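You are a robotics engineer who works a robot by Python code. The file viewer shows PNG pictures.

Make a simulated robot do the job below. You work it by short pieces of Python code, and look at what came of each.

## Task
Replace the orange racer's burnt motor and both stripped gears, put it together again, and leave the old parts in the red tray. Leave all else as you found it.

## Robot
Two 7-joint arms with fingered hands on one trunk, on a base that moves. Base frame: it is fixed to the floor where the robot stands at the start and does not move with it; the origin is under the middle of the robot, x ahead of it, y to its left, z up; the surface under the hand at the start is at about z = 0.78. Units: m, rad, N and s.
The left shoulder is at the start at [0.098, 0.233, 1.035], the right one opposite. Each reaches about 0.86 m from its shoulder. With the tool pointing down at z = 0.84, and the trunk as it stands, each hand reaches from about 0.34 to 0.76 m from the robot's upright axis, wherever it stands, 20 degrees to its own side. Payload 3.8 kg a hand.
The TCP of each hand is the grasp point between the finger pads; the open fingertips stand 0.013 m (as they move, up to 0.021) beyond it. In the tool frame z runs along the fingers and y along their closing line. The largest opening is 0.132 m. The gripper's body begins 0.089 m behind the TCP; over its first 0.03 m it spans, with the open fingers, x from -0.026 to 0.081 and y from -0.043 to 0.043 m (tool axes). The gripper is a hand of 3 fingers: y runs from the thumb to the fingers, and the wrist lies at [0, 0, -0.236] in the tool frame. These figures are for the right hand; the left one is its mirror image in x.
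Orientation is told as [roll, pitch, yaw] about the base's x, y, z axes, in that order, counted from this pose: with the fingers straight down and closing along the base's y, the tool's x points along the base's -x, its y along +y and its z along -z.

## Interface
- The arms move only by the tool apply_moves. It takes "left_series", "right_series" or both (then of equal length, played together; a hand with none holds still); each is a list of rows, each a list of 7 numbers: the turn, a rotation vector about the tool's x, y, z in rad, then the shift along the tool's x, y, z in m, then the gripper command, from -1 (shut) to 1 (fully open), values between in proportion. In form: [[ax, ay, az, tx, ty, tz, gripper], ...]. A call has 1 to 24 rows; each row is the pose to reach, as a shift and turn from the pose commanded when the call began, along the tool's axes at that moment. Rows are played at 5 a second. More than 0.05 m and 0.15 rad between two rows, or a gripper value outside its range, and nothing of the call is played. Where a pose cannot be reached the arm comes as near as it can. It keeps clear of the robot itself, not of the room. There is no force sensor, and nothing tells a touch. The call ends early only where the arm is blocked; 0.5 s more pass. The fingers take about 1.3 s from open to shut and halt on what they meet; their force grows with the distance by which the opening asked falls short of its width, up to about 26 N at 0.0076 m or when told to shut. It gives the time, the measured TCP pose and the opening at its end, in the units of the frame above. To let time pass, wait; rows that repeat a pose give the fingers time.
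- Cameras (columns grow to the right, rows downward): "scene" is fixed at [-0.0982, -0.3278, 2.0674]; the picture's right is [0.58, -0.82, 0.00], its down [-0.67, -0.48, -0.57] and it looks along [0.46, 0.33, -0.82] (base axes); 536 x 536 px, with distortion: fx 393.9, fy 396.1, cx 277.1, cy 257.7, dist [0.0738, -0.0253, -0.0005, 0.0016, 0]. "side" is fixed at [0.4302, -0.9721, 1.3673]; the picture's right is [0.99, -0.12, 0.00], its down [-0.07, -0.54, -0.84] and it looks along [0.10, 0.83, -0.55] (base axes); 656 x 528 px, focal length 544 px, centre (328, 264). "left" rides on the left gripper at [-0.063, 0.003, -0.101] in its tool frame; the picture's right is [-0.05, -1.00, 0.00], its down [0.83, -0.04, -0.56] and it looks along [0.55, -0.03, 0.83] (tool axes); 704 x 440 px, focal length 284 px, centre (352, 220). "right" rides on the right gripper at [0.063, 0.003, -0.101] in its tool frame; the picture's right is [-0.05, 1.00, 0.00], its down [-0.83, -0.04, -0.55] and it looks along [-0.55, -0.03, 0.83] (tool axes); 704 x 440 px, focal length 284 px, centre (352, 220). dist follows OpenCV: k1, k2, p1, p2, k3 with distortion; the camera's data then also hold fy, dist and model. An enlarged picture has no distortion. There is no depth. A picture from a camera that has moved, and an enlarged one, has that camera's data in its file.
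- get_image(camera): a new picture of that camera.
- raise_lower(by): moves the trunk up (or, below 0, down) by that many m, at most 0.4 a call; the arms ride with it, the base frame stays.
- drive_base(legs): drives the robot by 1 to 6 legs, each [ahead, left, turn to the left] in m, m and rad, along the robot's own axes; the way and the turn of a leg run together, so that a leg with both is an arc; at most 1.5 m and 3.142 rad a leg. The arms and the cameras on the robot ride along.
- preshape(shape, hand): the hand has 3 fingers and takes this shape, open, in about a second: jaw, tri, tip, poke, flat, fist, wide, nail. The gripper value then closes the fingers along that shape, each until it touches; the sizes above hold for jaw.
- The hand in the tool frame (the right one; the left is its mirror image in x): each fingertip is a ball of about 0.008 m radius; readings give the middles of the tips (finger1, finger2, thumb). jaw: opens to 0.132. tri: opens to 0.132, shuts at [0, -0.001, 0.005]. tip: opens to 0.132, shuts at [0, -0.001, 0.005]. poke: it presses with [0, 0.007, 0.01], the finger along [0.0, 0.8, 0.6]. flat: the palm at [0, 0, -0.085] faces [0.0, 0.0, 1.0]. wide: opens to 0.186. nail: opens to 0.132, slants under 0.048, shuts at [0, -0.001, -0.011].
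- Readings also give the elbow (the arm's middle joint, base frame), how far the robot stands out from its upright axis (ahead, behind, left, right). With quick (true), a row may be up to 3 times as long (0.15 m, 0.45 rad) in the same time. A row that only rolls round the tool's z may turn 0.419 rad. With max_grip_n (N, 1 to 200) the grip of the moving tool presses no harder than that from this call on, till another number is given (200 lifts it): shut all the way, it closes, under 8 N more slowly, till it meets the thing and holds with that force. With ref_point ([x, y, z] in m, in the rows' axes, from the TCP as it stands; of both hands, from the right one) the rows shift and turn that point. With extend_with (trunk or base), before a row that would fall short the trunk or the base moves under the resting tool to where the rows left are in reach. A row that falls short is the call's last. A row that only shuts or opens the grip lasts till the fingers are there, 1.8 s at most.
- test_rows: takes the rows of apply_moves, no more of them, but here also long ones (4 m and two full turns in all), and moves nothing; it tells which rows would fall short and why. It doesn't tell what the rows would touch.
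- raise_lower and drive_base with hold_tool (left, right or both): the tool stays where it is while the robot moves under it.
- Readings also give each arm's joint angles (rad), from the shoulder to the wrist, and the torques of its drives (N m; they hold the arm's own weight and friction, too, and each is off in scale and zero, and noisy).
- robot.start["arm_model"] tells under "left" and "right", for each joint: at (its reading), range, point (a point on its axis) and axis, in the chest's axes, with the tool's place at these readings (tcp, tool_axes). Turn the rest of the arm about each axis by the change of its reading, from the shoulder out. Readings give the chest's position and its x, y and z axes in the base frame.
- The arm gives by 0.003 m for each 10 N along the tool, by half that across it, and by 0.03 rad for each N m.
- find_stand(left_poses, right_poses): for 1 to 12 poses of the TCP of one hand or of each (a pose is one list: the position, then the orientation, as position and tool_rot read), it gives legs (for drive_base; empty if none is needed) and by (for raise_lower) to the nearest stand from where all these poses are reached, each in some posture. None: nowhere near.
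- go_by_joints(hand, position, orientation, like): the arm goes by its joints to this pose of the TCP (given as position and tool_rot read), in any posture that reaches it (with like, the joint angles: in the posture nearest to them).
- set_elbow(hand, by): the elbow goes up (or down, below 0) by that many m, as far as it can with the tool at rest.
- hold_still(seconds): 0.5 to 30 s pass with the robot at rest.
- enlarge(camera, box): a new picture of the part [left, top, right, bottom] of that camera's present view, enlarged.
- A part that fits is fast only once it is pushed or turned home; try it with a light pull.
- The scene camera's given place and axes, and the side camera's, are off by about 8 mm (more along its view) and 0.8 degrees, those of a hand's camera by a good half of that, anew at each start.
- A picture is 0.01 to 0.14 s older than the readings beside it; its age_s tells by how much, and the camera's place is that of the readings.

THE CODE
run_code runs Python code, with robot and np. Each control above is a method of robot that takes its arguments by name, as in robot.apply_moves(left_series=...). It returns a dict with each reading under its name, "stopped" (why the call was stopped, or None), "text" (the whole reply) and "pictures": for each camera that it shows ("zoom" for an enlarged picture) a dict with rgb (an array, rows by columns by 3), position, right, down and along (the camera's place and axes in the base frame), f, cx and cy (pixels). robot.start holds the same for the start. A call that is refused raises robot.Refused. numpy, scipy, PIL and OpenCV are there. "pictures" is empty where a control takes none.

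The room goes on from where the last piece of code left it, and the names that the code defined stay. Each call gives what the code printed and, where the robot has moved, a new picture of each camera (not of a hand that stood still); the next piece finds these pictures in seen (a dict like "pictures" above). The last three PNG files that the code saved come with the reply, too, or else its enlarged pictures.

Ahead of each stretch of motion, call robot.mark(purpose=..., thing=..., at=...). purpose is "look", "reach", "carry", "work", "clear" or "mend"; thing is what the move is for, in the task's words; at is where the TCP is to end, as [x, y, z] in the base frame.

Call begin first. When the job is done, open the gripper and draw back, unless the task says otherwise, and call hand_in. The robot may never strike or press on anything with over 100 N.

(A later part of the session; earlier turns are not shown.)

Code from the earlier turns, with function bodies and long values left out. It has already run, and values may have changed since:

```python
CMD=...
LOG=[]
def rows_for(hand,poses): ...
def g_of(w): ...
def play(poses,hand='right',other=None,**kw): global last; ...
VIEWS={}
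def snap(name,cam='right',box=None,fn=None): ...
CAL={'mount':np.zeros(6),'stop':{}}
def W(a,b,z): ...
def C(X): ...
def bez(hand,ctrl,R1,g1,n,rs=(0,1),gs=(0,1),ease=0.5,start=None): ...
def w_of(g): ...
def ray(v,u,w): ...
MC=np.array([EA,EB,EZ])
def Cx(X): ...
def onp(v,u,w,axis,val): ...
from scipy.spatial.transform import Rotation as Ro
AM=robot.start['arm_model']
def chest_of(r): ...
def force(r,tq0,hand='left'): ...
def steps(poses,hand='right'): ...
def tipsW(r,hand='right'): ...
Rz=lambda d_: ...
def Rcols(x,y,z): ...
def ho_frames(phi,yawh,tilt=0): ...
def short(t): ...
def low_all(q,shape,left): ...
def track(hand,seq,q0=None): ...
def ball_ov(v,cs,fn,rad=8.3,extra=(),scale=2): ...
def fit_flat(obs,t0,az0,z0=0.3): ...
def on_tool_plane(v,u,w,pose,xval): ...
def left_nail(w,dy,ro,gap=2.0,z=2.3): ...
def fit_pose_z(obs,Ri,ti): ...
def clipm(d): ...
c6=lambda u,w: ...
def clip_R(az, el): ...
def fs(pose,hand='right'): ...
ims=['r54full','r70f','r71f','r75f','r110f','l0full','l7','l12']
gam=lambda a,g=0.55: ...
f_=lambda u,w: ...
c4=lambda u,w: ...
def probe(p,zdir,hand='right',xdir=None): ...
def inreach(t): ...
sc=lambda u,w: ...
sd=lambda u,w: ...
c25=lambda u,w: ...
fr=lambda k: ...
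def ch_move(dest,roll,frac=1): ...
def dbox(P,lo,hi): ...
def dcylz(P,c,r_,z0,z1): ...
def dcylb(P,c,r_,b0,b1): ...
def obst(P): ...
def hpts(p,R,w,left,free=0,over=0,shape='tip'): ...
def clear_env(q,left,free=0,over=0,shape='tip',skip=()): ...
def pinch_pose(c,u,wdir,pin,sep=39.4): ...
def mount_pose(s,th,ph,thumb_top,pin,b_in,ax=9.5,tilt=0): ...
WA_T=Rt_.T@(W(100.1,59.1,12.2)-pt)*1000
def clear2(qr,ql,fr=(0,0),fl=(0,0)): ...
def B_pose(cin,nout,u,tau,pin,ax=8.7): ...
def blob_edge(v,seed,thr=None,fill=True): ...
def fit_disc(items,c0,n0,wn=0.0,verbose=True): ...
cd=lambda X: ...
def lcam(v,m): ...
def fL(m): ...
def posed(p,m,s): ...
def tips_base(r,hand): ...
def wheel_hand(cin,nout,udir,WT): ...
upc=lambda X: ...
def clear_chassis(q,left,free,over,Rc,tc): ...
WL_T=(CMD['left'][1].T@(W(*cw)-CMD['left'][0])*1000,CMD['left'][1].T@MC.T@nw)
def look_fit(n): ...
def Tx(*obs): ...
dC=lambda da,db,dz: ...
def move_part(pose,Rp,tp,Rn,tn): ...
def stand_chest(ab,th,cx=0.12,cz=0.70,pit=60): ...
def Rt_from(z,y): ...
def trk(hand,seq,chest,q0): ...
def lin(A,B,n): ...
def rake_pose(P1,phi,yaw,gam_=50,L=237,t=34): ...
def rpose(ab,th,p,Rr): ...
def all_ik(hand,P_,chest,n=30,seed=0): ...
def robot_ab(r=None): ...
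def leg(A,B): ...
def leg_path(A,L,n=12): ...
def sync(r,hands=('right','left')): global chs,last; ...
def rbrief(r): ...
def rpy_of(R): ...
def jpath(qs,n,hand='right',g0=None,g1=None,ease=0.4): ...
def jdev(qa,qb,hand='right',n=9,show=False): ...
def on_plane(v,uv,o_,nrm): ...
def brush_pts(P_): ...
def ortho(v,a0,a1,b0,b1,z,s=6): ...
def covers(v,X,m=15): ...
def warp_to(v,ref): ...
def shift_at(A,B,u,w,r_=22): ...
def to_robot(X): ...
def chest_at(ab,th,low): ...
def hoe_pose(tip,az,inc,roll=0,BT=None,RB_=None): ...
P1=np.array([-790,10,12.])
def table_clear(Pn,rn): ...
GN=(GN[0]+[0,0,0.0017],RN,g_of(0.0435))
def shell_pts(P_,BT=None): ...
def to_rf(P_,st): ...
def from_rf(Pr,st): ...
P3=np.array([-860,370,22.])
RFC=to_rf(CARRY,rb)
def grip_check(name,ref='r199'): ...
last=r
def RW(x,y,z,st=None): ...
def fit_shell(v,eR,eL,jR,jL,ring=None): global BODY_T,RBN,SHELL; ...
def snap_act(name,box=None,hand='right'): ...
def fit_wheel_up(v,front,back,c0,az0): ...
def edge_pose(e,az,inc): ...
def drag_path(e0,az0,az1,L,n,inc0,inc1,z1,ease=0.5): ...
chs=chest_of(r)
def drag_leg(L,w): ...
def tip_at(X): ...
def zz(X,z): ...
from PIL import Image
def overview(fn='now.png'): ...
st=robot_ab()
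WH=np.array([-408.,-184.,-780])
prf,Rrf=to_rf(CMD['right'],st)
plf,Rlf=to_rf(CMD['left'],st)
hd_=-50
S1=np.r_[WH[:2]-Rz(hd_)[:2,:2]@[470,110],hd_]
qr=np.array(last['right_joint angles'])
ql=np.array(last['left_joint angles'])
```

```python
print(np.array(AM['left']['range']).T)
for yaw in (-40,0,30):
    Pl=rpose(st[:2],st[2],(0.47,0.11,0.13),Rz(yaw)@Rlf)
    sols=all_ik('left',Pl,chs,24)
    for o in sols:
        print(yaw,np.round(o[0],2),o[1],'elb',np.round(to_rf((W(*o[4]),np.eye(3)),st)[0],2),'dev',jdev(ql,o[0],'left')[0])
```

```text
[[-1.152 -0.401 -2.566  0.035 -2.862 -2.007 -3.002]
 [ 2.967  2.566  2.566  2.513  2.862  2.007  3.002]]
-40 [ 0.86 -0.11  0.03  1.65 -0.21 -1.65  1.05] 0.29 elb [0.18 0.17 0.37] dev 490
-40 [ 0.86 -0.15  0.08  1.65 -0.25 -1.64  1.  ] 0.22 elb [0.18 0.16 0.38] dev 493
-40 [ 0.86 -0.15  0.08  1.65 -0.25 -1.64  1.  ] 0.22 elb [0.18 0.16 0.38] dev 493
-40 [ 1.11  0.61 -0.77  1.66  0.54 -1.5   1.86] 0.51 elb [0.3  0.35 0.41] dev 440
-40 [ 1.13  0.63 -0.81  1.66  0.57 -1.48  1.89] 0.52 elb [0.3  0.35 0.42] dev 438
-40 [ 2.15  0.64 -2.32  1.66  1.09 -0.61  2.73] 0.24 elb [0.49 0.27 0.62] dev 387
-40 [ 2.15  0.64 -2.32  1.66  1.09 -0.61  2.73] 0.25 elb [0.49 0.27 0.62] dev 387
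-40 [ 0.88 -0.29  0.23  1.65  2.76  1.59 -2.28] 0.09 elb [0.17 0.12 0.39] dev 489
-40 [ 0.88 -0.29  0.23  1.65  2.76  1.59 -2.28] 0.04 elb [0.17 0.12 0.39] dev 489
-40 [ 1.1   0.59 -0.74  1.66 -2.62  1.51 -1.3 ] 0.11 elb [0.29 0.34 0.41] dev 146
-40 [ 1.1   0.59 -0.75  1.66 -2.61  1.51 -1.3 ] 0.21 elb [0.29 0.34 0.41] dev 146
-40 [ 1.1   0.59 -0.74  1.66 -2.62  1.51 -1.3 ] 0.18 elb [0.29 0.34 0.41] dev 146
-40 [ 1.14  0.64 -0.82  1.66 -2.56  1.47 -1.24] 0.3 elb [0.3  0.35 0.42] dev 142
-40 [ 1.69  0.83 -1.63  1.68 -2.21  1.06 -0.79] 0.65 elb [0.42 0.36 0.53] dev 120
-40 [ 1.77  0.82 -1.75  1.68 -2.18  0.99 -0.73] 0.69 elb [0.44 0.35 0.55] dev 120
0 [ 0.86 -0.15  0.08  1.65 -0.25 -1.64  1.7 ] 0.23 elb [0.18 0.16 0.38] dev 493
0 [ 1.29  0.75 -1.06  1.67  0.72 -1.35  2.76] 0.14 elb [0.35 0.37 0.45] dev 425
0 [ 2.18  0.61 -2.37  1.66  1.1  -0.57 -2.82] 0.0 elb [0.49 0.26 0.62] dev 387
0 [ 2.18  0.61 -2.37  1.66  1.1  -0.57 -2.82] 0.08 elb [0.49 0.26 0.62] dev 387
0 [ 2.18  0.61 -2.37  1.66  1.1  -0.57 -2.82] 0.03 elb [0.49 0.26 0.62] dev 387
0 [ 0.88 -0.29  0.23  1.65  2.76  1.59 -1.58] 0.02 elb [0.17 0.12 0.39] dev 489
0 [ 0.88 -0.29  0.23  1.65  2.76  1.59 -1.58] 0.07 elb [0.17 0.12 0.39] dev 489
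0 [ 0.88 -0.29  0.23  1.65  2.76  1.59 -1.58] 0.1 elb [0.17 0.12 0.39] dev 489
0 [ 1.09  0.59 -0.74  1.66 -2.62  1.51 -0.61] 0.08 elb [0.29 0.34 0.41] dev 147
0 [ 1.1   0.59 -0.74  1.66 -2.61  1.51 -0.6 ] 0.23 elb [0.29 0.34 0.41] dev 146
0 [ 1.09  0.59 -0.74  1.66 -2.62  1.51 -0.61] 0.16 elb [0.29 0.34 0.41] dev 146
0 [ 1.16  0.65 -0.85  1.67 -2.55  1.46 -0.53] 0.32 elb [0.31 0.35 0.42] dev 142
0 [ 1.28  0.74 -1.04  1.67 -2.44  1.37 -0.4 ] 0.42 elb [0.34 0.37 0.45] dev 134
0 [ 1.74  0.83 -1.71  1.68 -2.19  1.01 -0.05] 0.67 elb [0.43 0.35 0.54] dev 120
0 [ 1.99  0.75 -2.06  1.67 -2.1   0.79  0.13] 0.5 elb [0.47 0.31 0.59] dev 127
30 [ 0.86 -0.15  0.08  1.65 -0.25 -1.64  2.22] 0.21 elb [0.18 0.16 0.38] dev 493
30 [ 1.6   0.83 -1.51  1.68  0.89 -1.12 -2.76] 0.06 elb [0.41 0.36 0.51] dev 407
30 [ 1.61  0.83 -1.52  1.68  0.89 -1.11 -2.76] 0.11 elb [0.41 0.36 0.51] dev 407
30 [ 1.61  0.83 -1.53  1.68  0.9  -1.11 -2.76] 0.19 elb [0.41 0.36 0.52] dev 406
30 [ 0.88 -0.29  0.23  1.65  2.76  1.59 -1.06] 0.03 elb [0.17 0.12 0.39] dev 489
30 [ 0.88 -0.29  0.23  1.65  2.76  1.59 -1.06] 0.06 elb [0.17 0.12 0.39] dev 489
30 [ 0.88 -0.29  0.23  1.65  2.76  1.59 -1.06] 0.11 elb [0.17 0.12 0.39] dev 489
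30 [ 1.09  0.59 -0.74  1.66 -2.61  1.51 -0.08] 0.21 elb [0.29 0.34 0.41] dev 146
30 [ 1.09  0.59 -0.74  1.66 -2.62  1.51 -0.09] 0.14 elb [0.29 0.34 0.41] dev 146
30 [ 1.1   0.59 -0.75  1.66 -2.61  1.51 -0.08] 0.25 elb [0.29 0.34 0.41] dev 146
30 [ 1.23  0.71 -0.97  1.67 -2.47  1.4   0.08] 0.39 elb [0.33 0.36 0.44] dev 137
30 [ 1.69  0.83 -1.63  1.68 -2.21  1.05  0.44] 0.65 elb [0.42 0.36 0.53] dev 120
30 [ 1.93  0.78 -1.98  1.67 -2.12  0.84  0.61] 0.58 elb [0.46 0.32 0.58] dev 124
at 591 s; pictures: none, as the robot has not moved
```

```python
Pl=rpose(st[:2],st[2],(0.47,0.11,0.13),Rz(0)@Rlf)
qg=trk('left',[Pl]*3,chs,[1.74,0.83,-1.71,1.68,-2.19,1.01,-0.05])[0]; print(np.round(qg,2))
print(jdev(ql,qg,'left',9,True))
sl,L_=jpath([ql,qg],24,'left'); sl[-1]=(Pl[0],Pl[1],sl[-1][2]); print(L_,steps(sl,'left'))
o=trk('left',sl,chs,ql); print(np.round(o[0],2),o[1:])
Pr=rpose(st[:2],st[2],(0.43,-0.42,0.22),Rz(65)@Rrf)
sr=bez('right',[CMD['right'][0]+[0,0,0.13],RW(300,-600,230),Pr[0]],Pr[1],None,24,rs=(0.1,1)); print(steps(sr))
for s in sr[::3]+[sr[-1]]: print(np.round(shell_pts(s)['tip']))
print(robot.test_rows(left_series=rows_for('left',sl),right_series=rows_for('right',sr))['text'])
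# sweep during the drive
Lg=leg(st,S1); Prr=to_rf(Pr,st); Plr=to_rf(Pl,st)
for s_ in leg_path(st,Lg,8):
    pr_=rpose(s_[:2],s_[2],*Prr); pl_=rpose(s_[:2],s_[2],*Plr)
    print(np.round(s_),'R tip',np.round(shell_pts(pr_)['tip']),'L',C(pl_[0]),'Lelb',np.round(C(RW(430,350,540,s_))),'Rsh',np.round(C(RW(165,-242,695,s_))))
```

```text
[ 1.74  0.83 -1.71  1.68 -2.19  1.01 -0.05]
   [-783.8  822.7 -122.3] wrist [-783.7  822.8  114. ] elb [-991.8  995.5  -13.8]
   [-723.8  833.3 -151.6] wrist [-739.9  876.8   80.2] elb [-972.4 1008.5  -54.3]
   [-665.7  843.  -197.9] wrist [-692.   914.9   25.6] elb [-947.  1015.7  -93.7]
   [-614.8  844.2 -262.4] wrist [-643.8  930.6  -44.3] elb [-916.9 1016.8 -130.4]
   [-576.7  833.4 -340.9] wrist [-600.9  921.7 -123. ] elb [-883.3 1011.6 -163.2]
   [-555.4  812.4 -426.1] wrist [-569.5  891.4 -203.8] elb [-847.6 1000.7 -191.1]
   [-551.6  788.2 -510.2] wrist [-554.4  847.5 -281.4] elb [-811.4  984.6 -213.4]
   [-560.8  769.3 -586.3] wrist [-557.2  800.9 -352.1] elb [-775.8  964.3 -229.9]
   [-575.6  762.7 -650. ] wrist [-575.1  763.1 -413.7] elb [-742.   940.9 -240.5]
(120, array([-552.,  844., -122.]), array([-784.,  763., -650.]))
15.642657963322193 (np.float64(0.038241648462691034), np.float64(0.0650468415062882))
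[-1.15  2.57  1.11  1.9  -2.18  0.51 -0.05] (0.0, 104.8, array([-918.,  681.,  -63.]), array([-824.,  985., -122.]), array([-675.,  852., -344.]))
(np.float64(0.025894362440520242), np.float64(0.052521482120199914))
[-414. -174. -741.]
[-397. -155. -698.]
[-359. -102. -661.]
[-316.  -30. -642.]
[-279.   51. -634.]
[-250.  135. -632.]
[-233.  214. -633.]
[-226.  281. -635.]
[-225.  315. -636.]
every row is in reach
left fingertips at the last pose, as now bent (base frame): [[0.215, 0.775, 0.125], [0.193, 0.767, 0.125], [0.218, 0.726, 0.126]]
right fingertips at the last pose, as now bent (base frame): [[0.334, 0.259, 0.213], [0.346, 0.242, 0.228], [0.322, 0.21, 0.213]]
[-900.  405.   35.] R tip [-225.  315. -636.] L [-575.6  762.7 -650. ] Lelb [-745.  938. -240.] Rsh [-627.  300.  -85.]
[-864.  381.   24.] R tip [-217.  169. -636.] L [-479.3  673.  -650. ] Lelb [-614.  876. -240.] Rsh [-614.  227.  -85.]
[-832.  351.   13.] R tip [-236.   23. -636.] L [-401.   567.1 -650. ] Lelb [-496.  791. -240.] Rsh [-616.  154.  -85.]
[-807.  315.    3.] R tip [-281. -116. -636.] L [-343.5  448.7 -650. ] Lelb [-396.  686. -240.] Rsh [-630.   82.  -85.]
[-789.  276.   -8.] R tip [-351. -245. -636.] L [-308.7  321.8 -650. ] Lelb [-316.  565. -240.] Rsh [-658.   14.  -85.]
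[-779.  233.  -18.] R tip [-443. -359. -636.] L [-297.8  190.6 -650. ] Lelb [-260.  431. -240.] Rsh [-698.  -48.  -85.]
[-776.  190.  -29.] R tip [-555. -454. -636.] L [-311.1   59.6 -650. ] Lelb [-230.  289. -240.] Rsh [-748. -102.  -85.]
[-781.  147.  -39.] R tip [-682. -527. -636.] L [-348.3  -66.7 -650. ] Lelb [-227.  144. -240.] Rsh [-807. -145.  -85.]
[-794.  105.  -50.] R tip [-821. -575. -636.] L [-408. -184. -650.] Lelb [-250.    1. -240.] Rsh [-874. -177.  -85.]
at 591 s; pictures: scene, side
```

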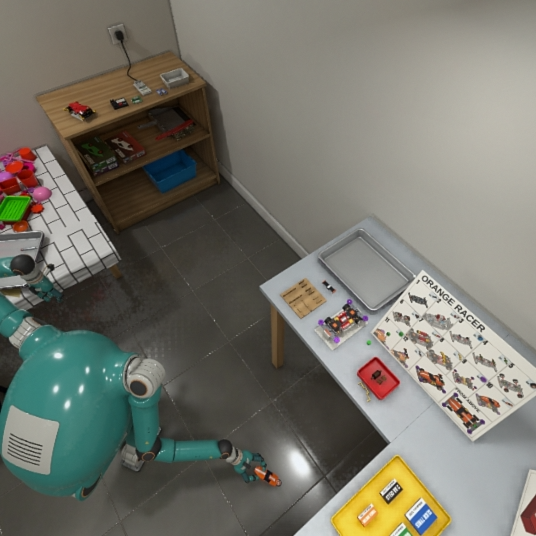

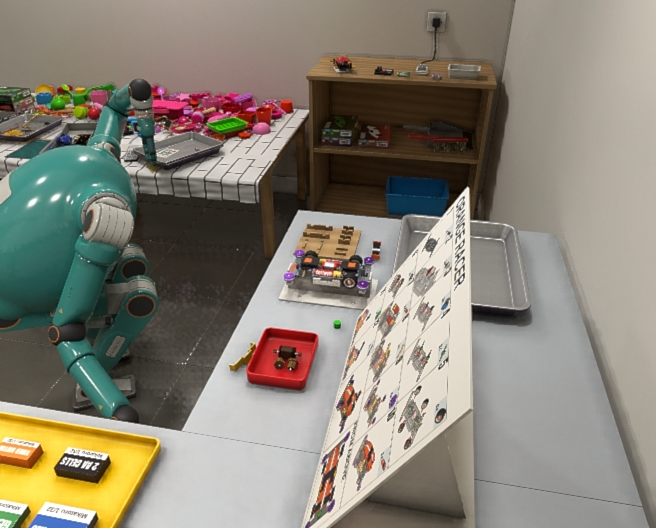

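```python
Pr=rpose(st[:2],st[2],(0.40,-0.41,0.22),Rz(62)@Rrf)
sr=bez('right',[CMD['right'][0]+[0,0,0.13],RW(280,-590,230),Pr[0]],Pr[1],None,20,rs=(0.1,1)); print(steps(sr))
robot.mark(purpose='mend',thing='racer body, lifted clear of the fallen wheel',at=[float(x) for x in Pr[0]])
r=play(sr,'right'); chs=chest_of(r); rbrief(r)
grip_check('r214','r199')
```

```text
(np.float64(0.029961210245553673), np.float64(0.060116896457582766))
t 594.9 right pos [0.297 0.234 0.22 ] err mm [-0.2  1.7 -0.1] rot err mrad [ 0. -1.  2.] w 0.0288 stopped None
t 594.9 stopped None robot [-900.   405.2   34.6] out [0.433, 0.294, 0.606, 0.448] trunk [0.0, 0.482] chest [-0.0781, 0.5434, 0.7104] [ 0.644  0.2   -0.738]
  right [-338.6  296.5 -560.1] elbow [-775.2  202.9 -365.4] q [0.215, -0.04, 0.394, 2.234, -0.058, -0.948, -0.972] w 0.0288
  left [-783.7  824.8 -122.8] elbow [-992.5  999.9  -15.2] q [1.201, 1.834, 0.55, 2.456, -0.721, 1.939, -0.202] w 0.0291
at 595 s; pictures: scene, right, side, a.png
```

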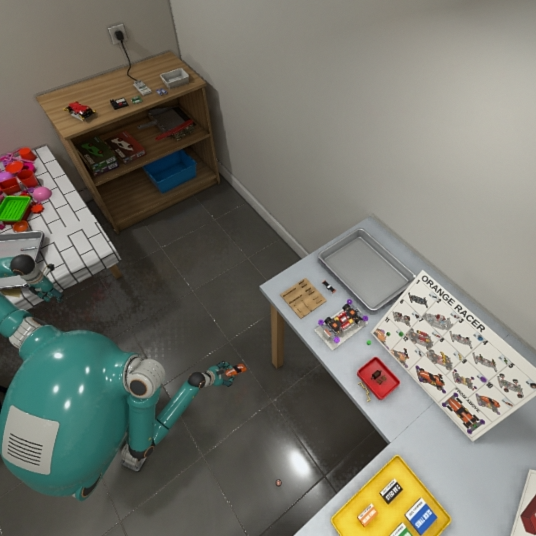

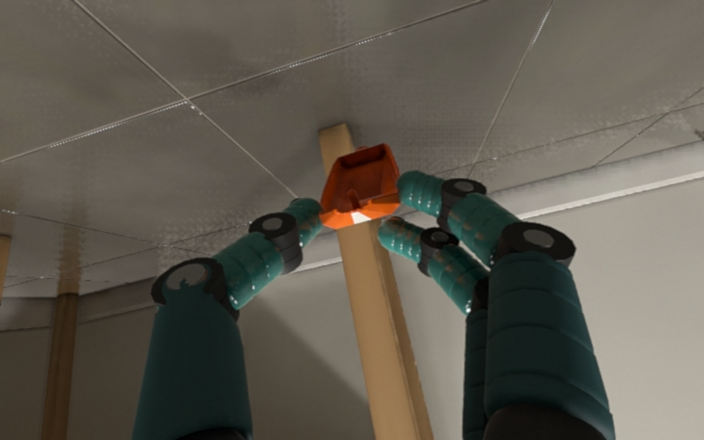

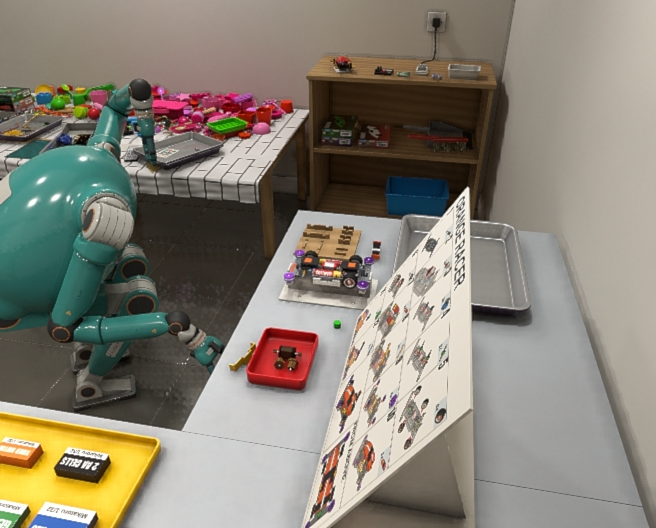

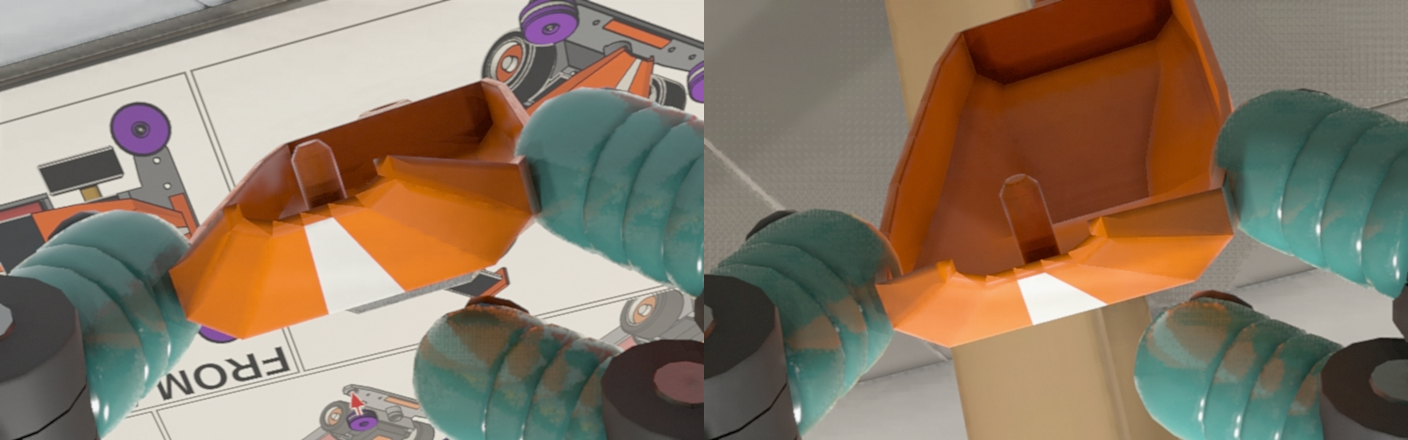

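```python
Pl=rpose(st[:2],st[2],(0.47,0.11,0.11),Rz(0)@Rlf)
qg=trk('left',[Pl]*3,chs,qg)[0]; print(jdev(ql,qg,'left'))
robot.mark(purpose='mend',thing='fallen front wheel',at=[float(x) for x in W(-408,-184,-670)])
r=robot.go_by_joints(hand='left',position=[float(x) for x in Pl[0]],orientation=rpy_of(Pl[1]),like=[float(x) for x in qg]); sync(r); rbrief(r)
if not r['stopped']:
    r=robot.drive_base(legs=[leg(robot_ab(),S1)]); sync(r); rbrief(r)
```

```text
(126, array([-549.,  847., -123.]), array([-784.,  763., -670.]))
t 599.1 stopped None robot [-900.   405.2   34.6] out [0.554, 0.294, 0.424, 0.448] trunk [0.0, 0.482] chest [-0.0781, 0.5435, 0.7102] [ 0.645  0.2   -0.738]
  right [-338.5  296.2 -560.1] elbow [-778.   205.2 -367.4] q [0.22, -0.052, 0.405, 2.234, -0.051, -0.948, -0.99] w 0.029
  left [-575.1  762.9 -671.1] elbow [-747.1  935.3 -257.2] q [1.686, 0.796, -1.672, 1.613, -2.217, 1.004, -0.086] w 0.0291
t 603.1 stopped None robot [-788.5  105.3  -50.2] out [0.554, 0.294, 0.424, 0.448] trunk [0.001, 0.482] chest [-0.1407, 0.0692, 0.7096] [ 0.258 -0.624 -0.738]
  right [-848.8 -455.3 -560. ] elbow [-982.7  -28.6 -367.9] q [0.22, -0.051, 0.405, 2.236, -0.049, -0.948, -0.99] w 0.0289
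  left [-405.4 -176.6 -670.3] elbow [-252.7    8.8 -256.3] q [1.686, 0.796, -1.67, 1.611, -2.215, 1.004, -0.086] w 0.0291
at 603 s; pictures: scene, right, left, side
```

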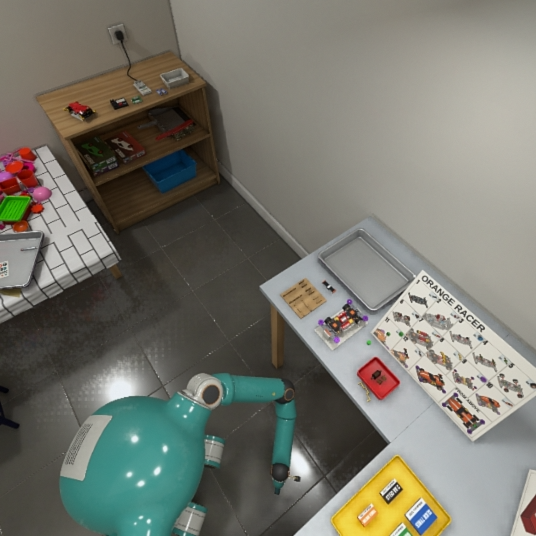

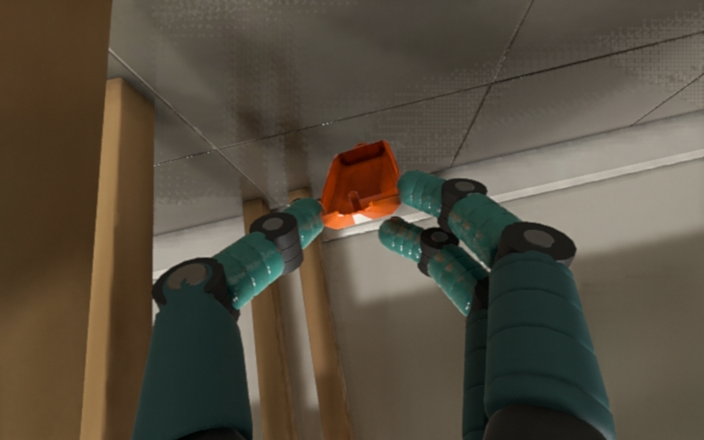

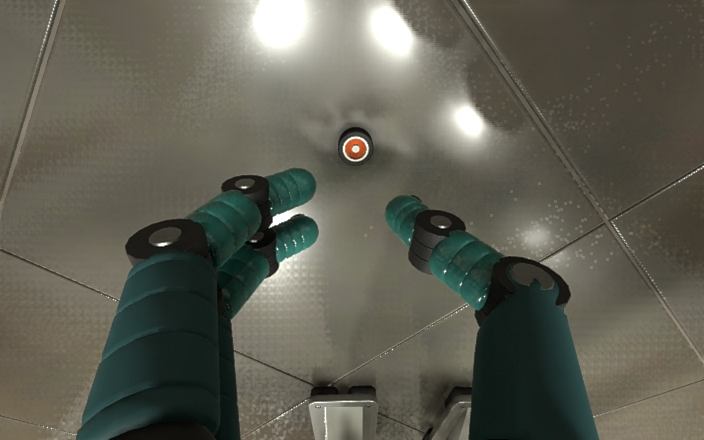

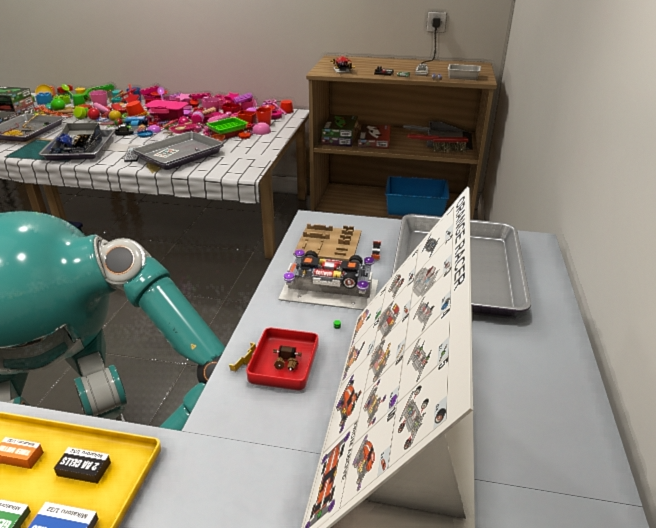

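```python
snap('l215','left',[315,120,395,170],'a.png'); p=VIEWS['l215']; print(p['rgb'].shape,p['cmd'][0],last['left_position'])
```

```text
(440, 704, 3) [ 0.091 -0.197  0.11 ] [0.091, -0.1974, 0.1097]
at 603 s; pictures: a.png
```

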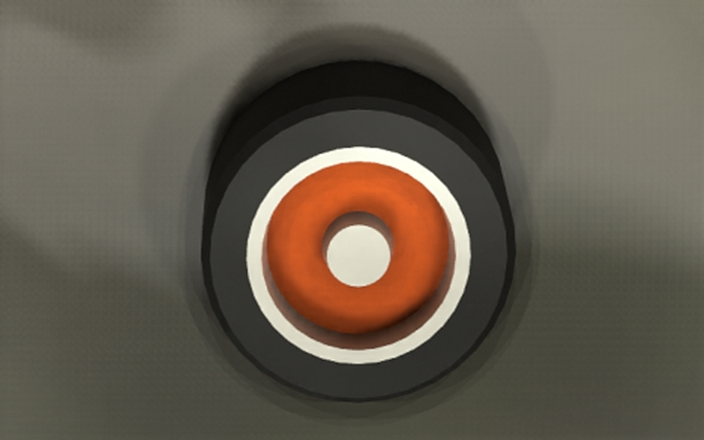

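```python
pts=[(246.5,257),(470.5,254),(358,146.5),(358,363.5)]
P_=np.array([onp('l215',u,w,2,-767.8) for u,w in pts]); print(P_,np.linalg.norm(P_[0]-P_[1]),np.linalg.norm(P_[2]-P_[3]))
print(onp('l215',358.5,255.5,2,-767.8), onp('l215',201,256,2,-769), onp('l215',516,254,2,-769))
WH=np.r_[(P_[0]+P_[1])[0]/4+(P_[2]+P_[3])[0]/4,(P_.mean(0))[1],-780]; print(WH)
yv=MC@CMD['left'][1][:,1]; print(yv, w_of(CMD['left'][2]))
u0=Rz(np.degrees(np.arctan2(yv[1],yv[0])))@[1,0,0]
for d in (-18,18):
    pb,Rb,wb=B_pose(WH,(0,0,1),Rz(d)@u0,0,-1,9.0); print(d,C(pb),wb,np.degrees(Ro.from_matrix(Rb@CMD['left'][1].T).as_rotvec()))
print(last['left_fingertips'])
```

```text
[[-403.9 -170.9 -767.8]
 [-417.2 -183.4 -767.8]
 [-404.4 -183.7 -767.8]
 [-416.8 -170.4 -767.8]] 18.252123164169156 18.18378398463863
[-410.5 -177.2 -767.8] [-401.3 -168.2 -769. ] [-420.3 -185.7 -769. ]
[-410.575 -177.1   -780.   ]
[0.766 0.643 0.003] 30.000000000000004
-18 [-414.1 -172.1 -766.5] 20.884033576165038 [-0.172  0.115 -0.15 ]
18 [-416.4 -175.1 -766.5] 20.884033576165038 [-0.202  0.057 35.85 ]
[[-0.0118, 0.0229, 0.0051], [0.0113, 0.0219, 0.0047], [-0.0004, -0.0242, 0.0037]]
at 603 s; pictures: none, as the robot has not moved
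```

```python
pb,Rb,wb=B_pose(WH,(0,0,1),Rz(-18)@u0,0,-1,9.0)
sq=bez('left',[pb+[0,0,0.05],pb+[0,0,0.016]],Rb,None,7)
r=play(sq,'left'); print(tipsW(r,'left'))
snap('l216','left',[280,150,440,250],'a.png')
```

```text
t 605.0 left pos [ 0.084 -0.192  0.029] err mm [ 0.  -1.4 -0.2] rot err mrad [ 3. -2.  3.] w 0.0291 stopped None
[array([-388.5, -167.8, -755.8]), array([-404.1, -150.7, -755.3]), array([-431.9, -189.3, -754.5])]
at 605 s; pictures: scene, left, side, a.png
```

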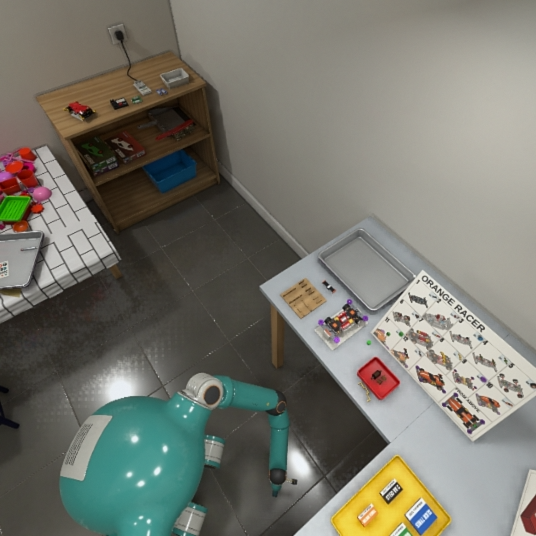

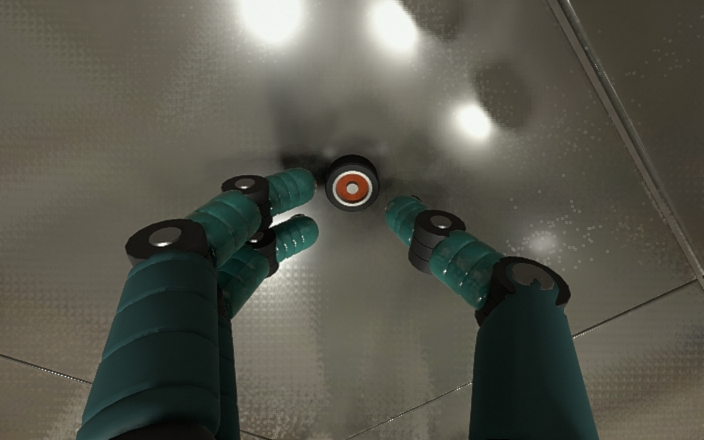

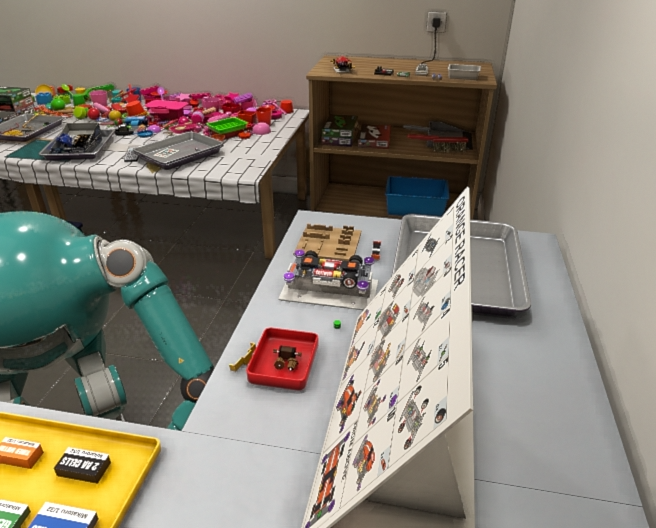

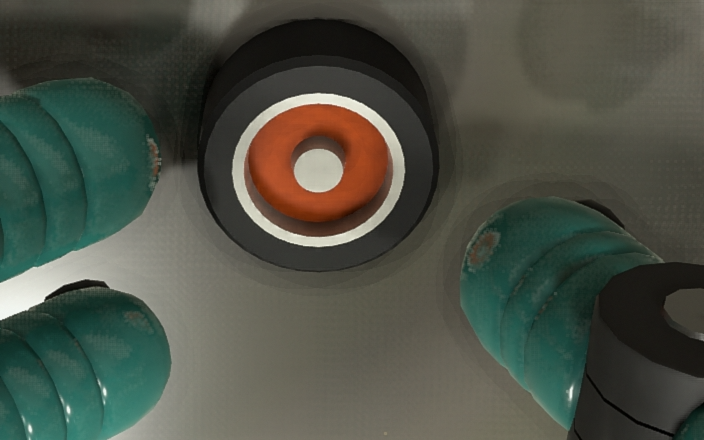

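```python
pts=[(232.5,173),(405.5,169),(318,93),(319,247)]
P_=np.array([onp('l216',u,w,2,-767.8) for u,w in pts]); print(P_,np.linalg.norm(P_[0]-P_[1]),np.linalg.norm(P_[2]-P_[3]))
print((P_[2]+P_[3])/2, onp('l216',318.5,171,2,-767.8))
t_=tipsW(r,'left'); print((t_[0]+t_[2])/2, np.round(C(pb),1))
```

```text
[[-405.1 -171.2 -767.8]
 [-418.1 -183.7 -767.8]
 [-405.5 -183.8 -767.8]
 [-417.9 -170.7 -767.8]] 18.034688796871432 18.03801541190161
[-411.7  -177.25 -767.8 ] [-411.5 -177.4 -767.8]
[-410.2  -178.55 -755.15] [-414.1 -172.1 -766.5]
at 605 s; pictures: none, as the robot has not moved
```

```python
print(WL_T, WA_T, CAL['lmount'])
S=Image.new('RGB',(1408,880))
for i,k in enumerate(['l167','l168','l169','l170']):
    S.paste(gam(VIEWS[k]['rgb'],0.7),(704*(i%2),440*(i//2))); print(k,VIEWS[k]['f'],VIEWS[k]['cx'],VIEWS[k]['cy'],C(VIEWS[k]['cmd'][0]))
S.save('a.png'); print(VIEWS['l216']['f'],VIEWS['l216']['cx'],VIEWS['l216']['cy'])
```

```text
(array([-7.298, -0.564, 14.823]), array([ 0.017,  0.106, -0.994])) [-8.156 -0.792  1.2  ] [ 0.004  0.011  0.011 -0.001 -0.003 -0.001]
l167 283.9 352.0 220.0 [-55. 120. 190.]
l168 1110.4 352.0 274.8 [-39.3 -20.7 200.5]
l169 1041.0 352.0 220.0 [-40.5 -51.4 218. ]
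l170 1041.0 352.0 220.0 [-40.5 -50.7 217.6]
1249.2 316.8 308.0
at 605 s; pictures: a.png
```

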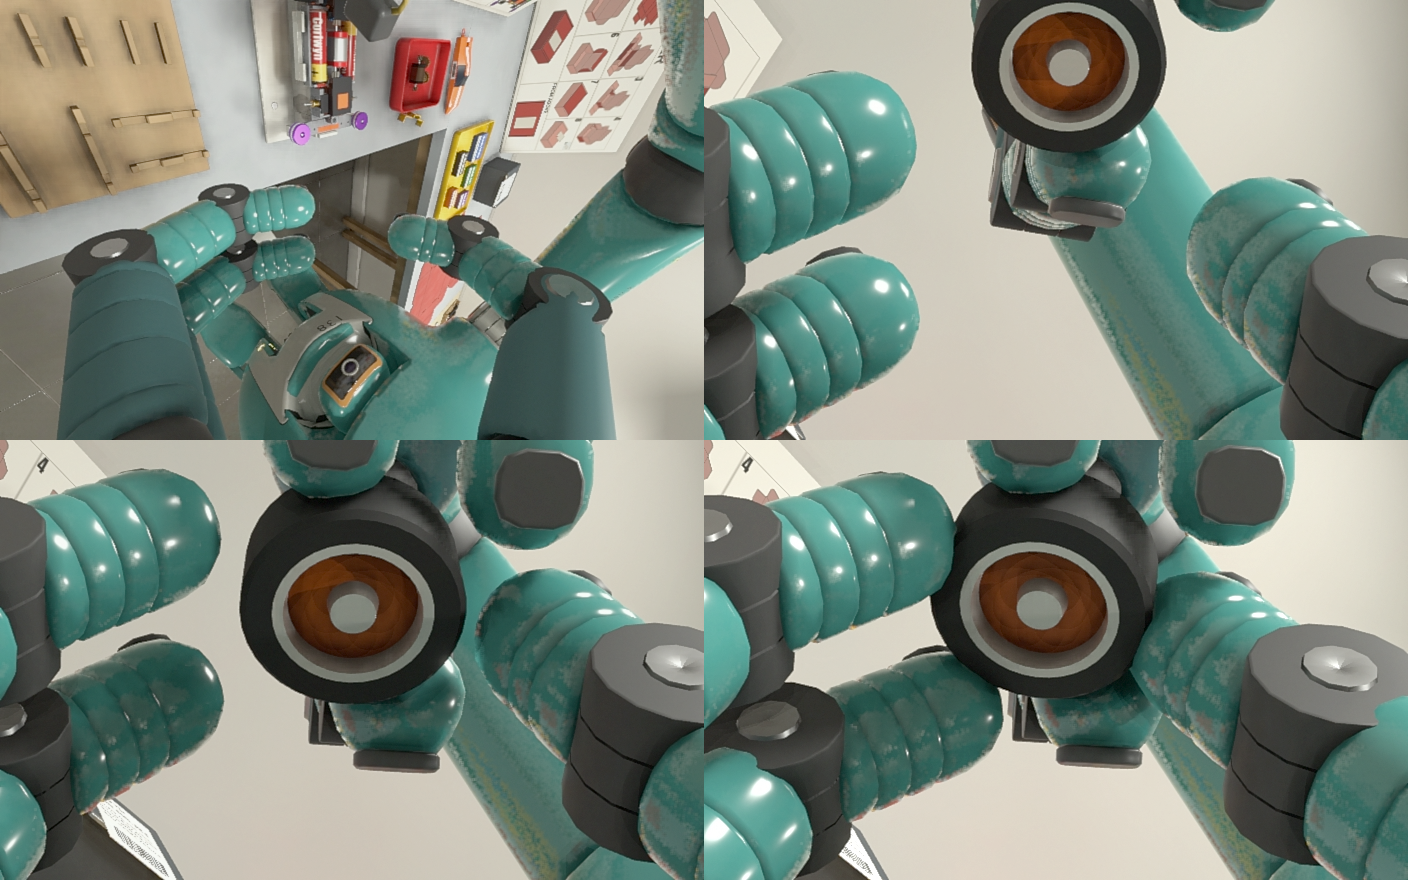

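```python
def ring_tool(v,pts,D=18.4):
    p=VIEWS[v]; pa,Ra=p['cmd'][:2]; out=[]
    rs=[ray(v,u,w) for u,w in pts]
    for zt in (0,):
        def P(zt): 
            return np.array([ (Ra.T@(o-pa)*1000+(Ra.T@d)*((zt-(Ra.T@(o-pa))[2]*1000)/(Ra.T@d)[2])) for o,d in rs])
        from scipy.optimize import brentq
        z=brentq(lambda z:np.linalg.norm(P(z)[0]-P(z)[1])-D,-40,200); print(v,'ring z_tool',round(z,1),'centre',np.round(P(z).mean(0),1),'other dia',round(np.linalg.norm(P(z)[2]-P(z)[3]),2))
ring_tool('l170',[(959.5-704,606-440),(1119.5-704,606-440),(1040-704,540-440),(1040-704,673-440)])
ring_tool('l216',[(232.5,173),(405.5,169),(318,93),(319,247)])
```

```text
l170 ring z_tool 3.1 centre [-5.2  1.8  3.1] other dia 17.75
l216 ring z_tool 19.3 centre [-4.6 -1.6 19.3] other dia 18.35
at 605 s; pictures: none, as the robot has not moved
```

```python
p0_,R0_,g0_=CMD['left']; pg=p0_+R0_@np.array([0,-1.5,17.3])/1000
r=play(lin(CMD['left'],(pg,R0_,g0_),3),'left'); tq=np.array(r['left_joint torques'])
r=play([(pg,R0_,g_of(0.016))],'left',max_grip_n=9); print(tipsW(r,'left'),r['left_fingertips'],force(r,tq,'left'))
snap('l217','left',[256,150,448,270],'a.png')
```

```text
t 606.0 left pos [ 0.082 -0.193  0.015] err mm [-0.9 -1.7  2.4] rot err mrad [ 3. -2.  3.] w 0.0295 stopped None
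t 606.7 left pos [ 0.081 -0.193  0.015] err mm [-1.4 -2.2  2.9] rot err mrad [ 2. -2.  3.] w 0.0191 stopped None
[array([-393.3, -172. , -771.6]), array([-409.2, -154.9, -771.3]), array([-430.7, -187.8, -769.8])] [[-0.0119, 0.0196, 0.0067], [0.0115, 0.0184, 0.0065], [0.0001, -0.0192, 0.0048]] [0.6 1.7 2.9]
at 607 s; pictures: scene, left, side, a.png
```

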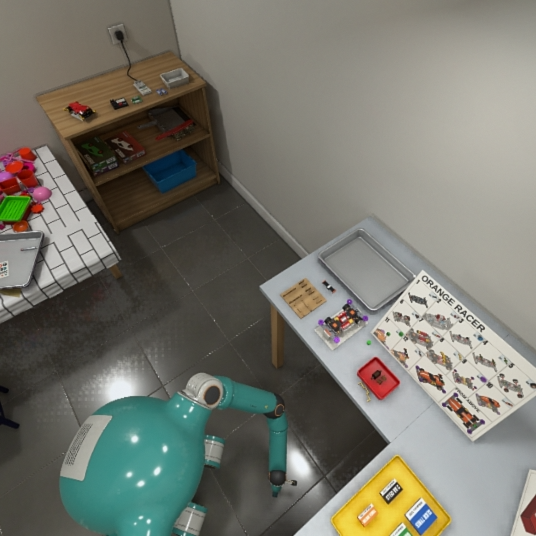

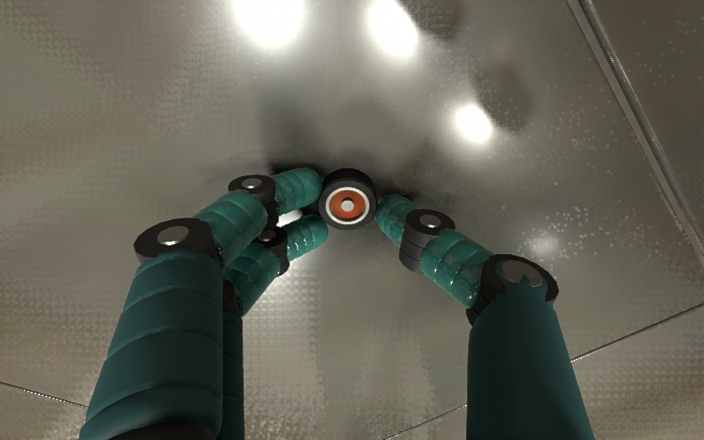

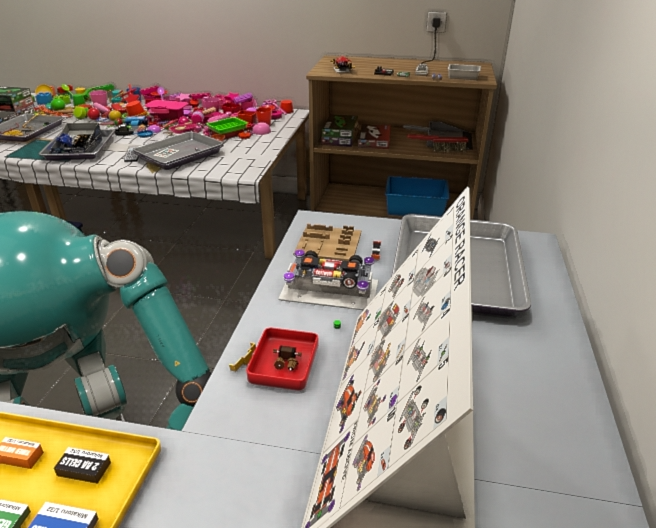

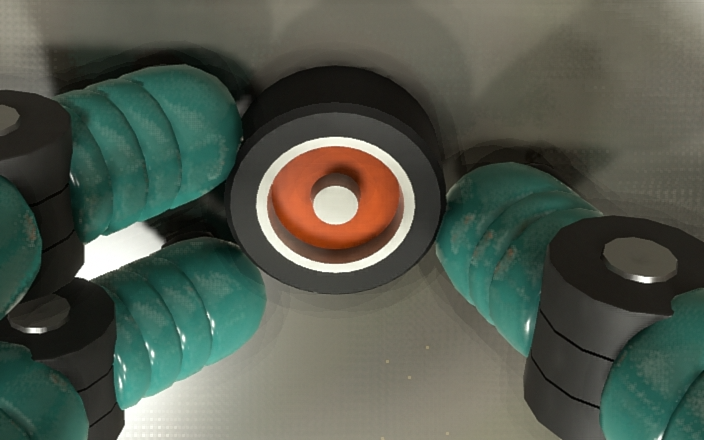

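```python
ring_tool('l217',[(256.5,206),(414.5,203),(335,137),(335,272)])
print(r['left_joint torques'],tq)
for v in ('l217','l170'):
    p=VIEWS[v]; print(v,p['f'],p['cx'],p['cy'])
```

```text
l217 ring z_tool 2.4 centre [-5.1  1.9  2.4] other dia 18.28
[8.96, 4.83, 1.4, 0.25, -0.22, -0.2, -0.07] [ 8.79  4.03  1.92  0.06 -0.36 -0.23  0.09]
l217 1041.0 352.0 256.7
l170 1041.0 352.0 220.0
at 607 s; pictures: none, as the robot has not moved
```

```python
p0_,R0_,g0_=CMD['left']
sq=[(p0_+[0,0,z/1000],R0_,g0_) for z in (3,7,13,22,36,54,74,92,104,110)]
r=play(sq,'left'); print(r['left_fingertips'])
snap('l218','left',[256,150,448,270],'a.png')
```

```text
t 609.2 left pos [ 0.083 -0.192  0.122] err mm [ 0.2 -1.3 -0.3] rot err mrad [ 3. -2.  3.] w 0.0189 stopped None
[[-0.0119, 0.0196, 0.0048], [0.0116, 0.0113, 0.0036], [0.0, -0.0154, 0.0035]]
at 609 s; pictures: scene, left, side, a.png
```

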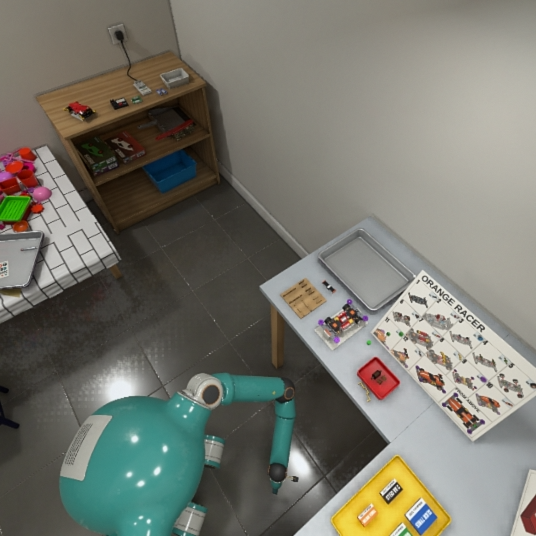

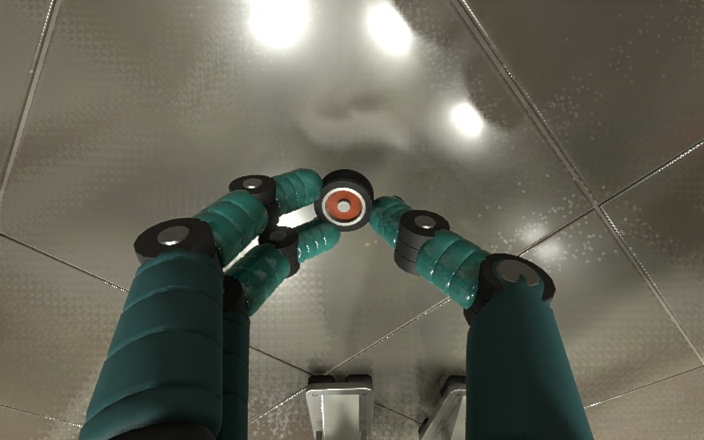

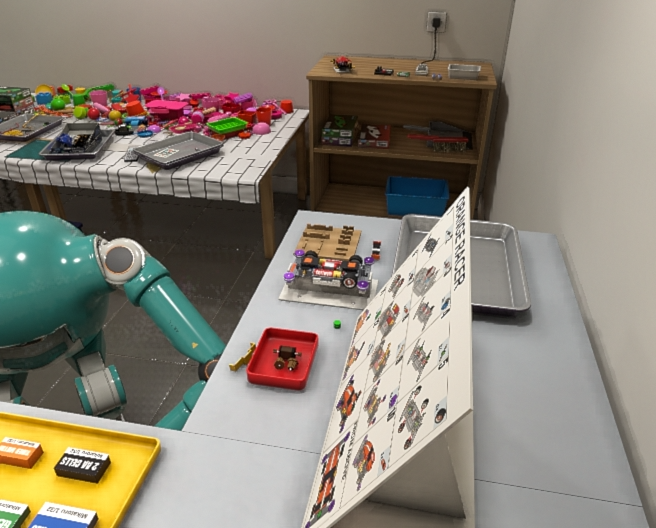

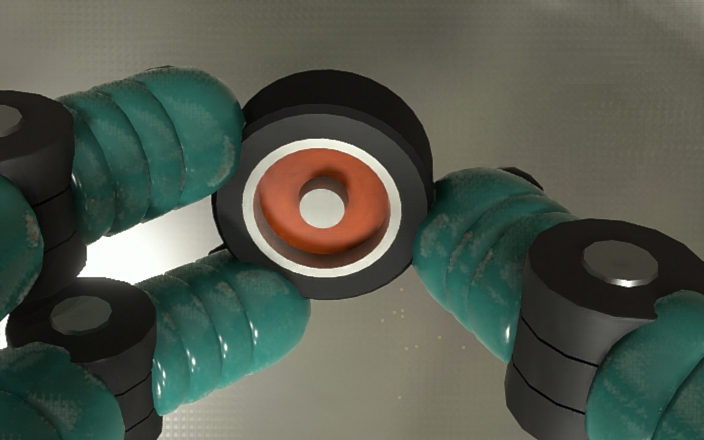

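```python
ring_tool('l218',[(243,209),(401,206),(321,138.5),(322,277)])
for hd,c_,rd in LOG:
    if hd=='left' and rd.get('left_shape','')=='tip' and 0.016<rd['left_grip_width']<0.024 and rd['t']>380: print(rd['t'],rd['left_grip_width'],round(w_of(c_[2]),1),rd['left_fingertips'])
S=Image.new('RGB',(1408,880))
for i,k in enumerate(['l170','l171','l172','l218']):
    S.paste(gam(VIEWS[k]['rgb'],0.7),(704*(i%2),440*(i//2))); print(k,VIEWS[k]['f'],VIEWS[k]['cx'],VIEWS[k]['cy'],C(VIEWS[k]['cmd'][0]))
S.save('a.png')
```

```text
l218 ring z_tool 4.0 centre [-4.8  2.1  4. ] other dia 18.81
395.6 0.0229 16.0 [[-0.0115, 0.018, 0.0038], [0.0122, 0.0186, 0.0052], [-0.0002, -0.018, 0.0028]]
396.7 0.017 16.0 [[-0.0121, 0.0155, 0.0053], [0.0119, 0.0165, 0.0045], [0.0001, -0.016, 0.004]]
454.1 0.023 16.0 [[-0.012, 0.0194, 0.0053], [0.0113, 0.0135, 0.0034], [0.0002, -0.0183, 0.0034]]
468.0 0.019 16.0 [[-0.012, 0.0194, 0.0053], [0.0119, 0.0123, 0.0043], [0.0004, -0.0186, 0.0039]]
469.3 0.019 16.0 [[-0.012, 0.0194, 0.0053], [0.0119, 0.0123, 0.0043], [0.0004, -0.0186, 0.0039]]
470.4 0.019 16.0 [[-0.012, 0.0194, 0.0053], [0.0119, 0.0123, 0.0043], [0.0004, -0.0186, 0.0039]]
471.2 0.0189 16.0 [[-0.012, 0.0194, 0.0053], [0.0119, 0.0123, 0.0043], [0.0004, -0.0186, 0.0039]]
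606.7 0.0191 16.0 [[-0.0119, 0.0196, 0.0067], [0.0115, 0.0184, 0.0065], [0.0001, -0.0192, 0.0048]]
609.2 0.0189 16.0 [[-0.0119, 0.0196, 0.0048], [0.0116, 0.0113, 0.0036], [0.0, -0.0154, 0.0035]]
l170 1041.0 352.0 220.0 [-40.5 -50.7 217.6]
l171 1041.0 352.0 220.0 [-40.5 -50.7 217.6]
l172 283.9 352.0 220.0 [-48.6  82.  105.7]
l218 1041.0 352.0 256.7 [-415.3 -173.1 -657.8]
at 609 s; pictures: a.png
```

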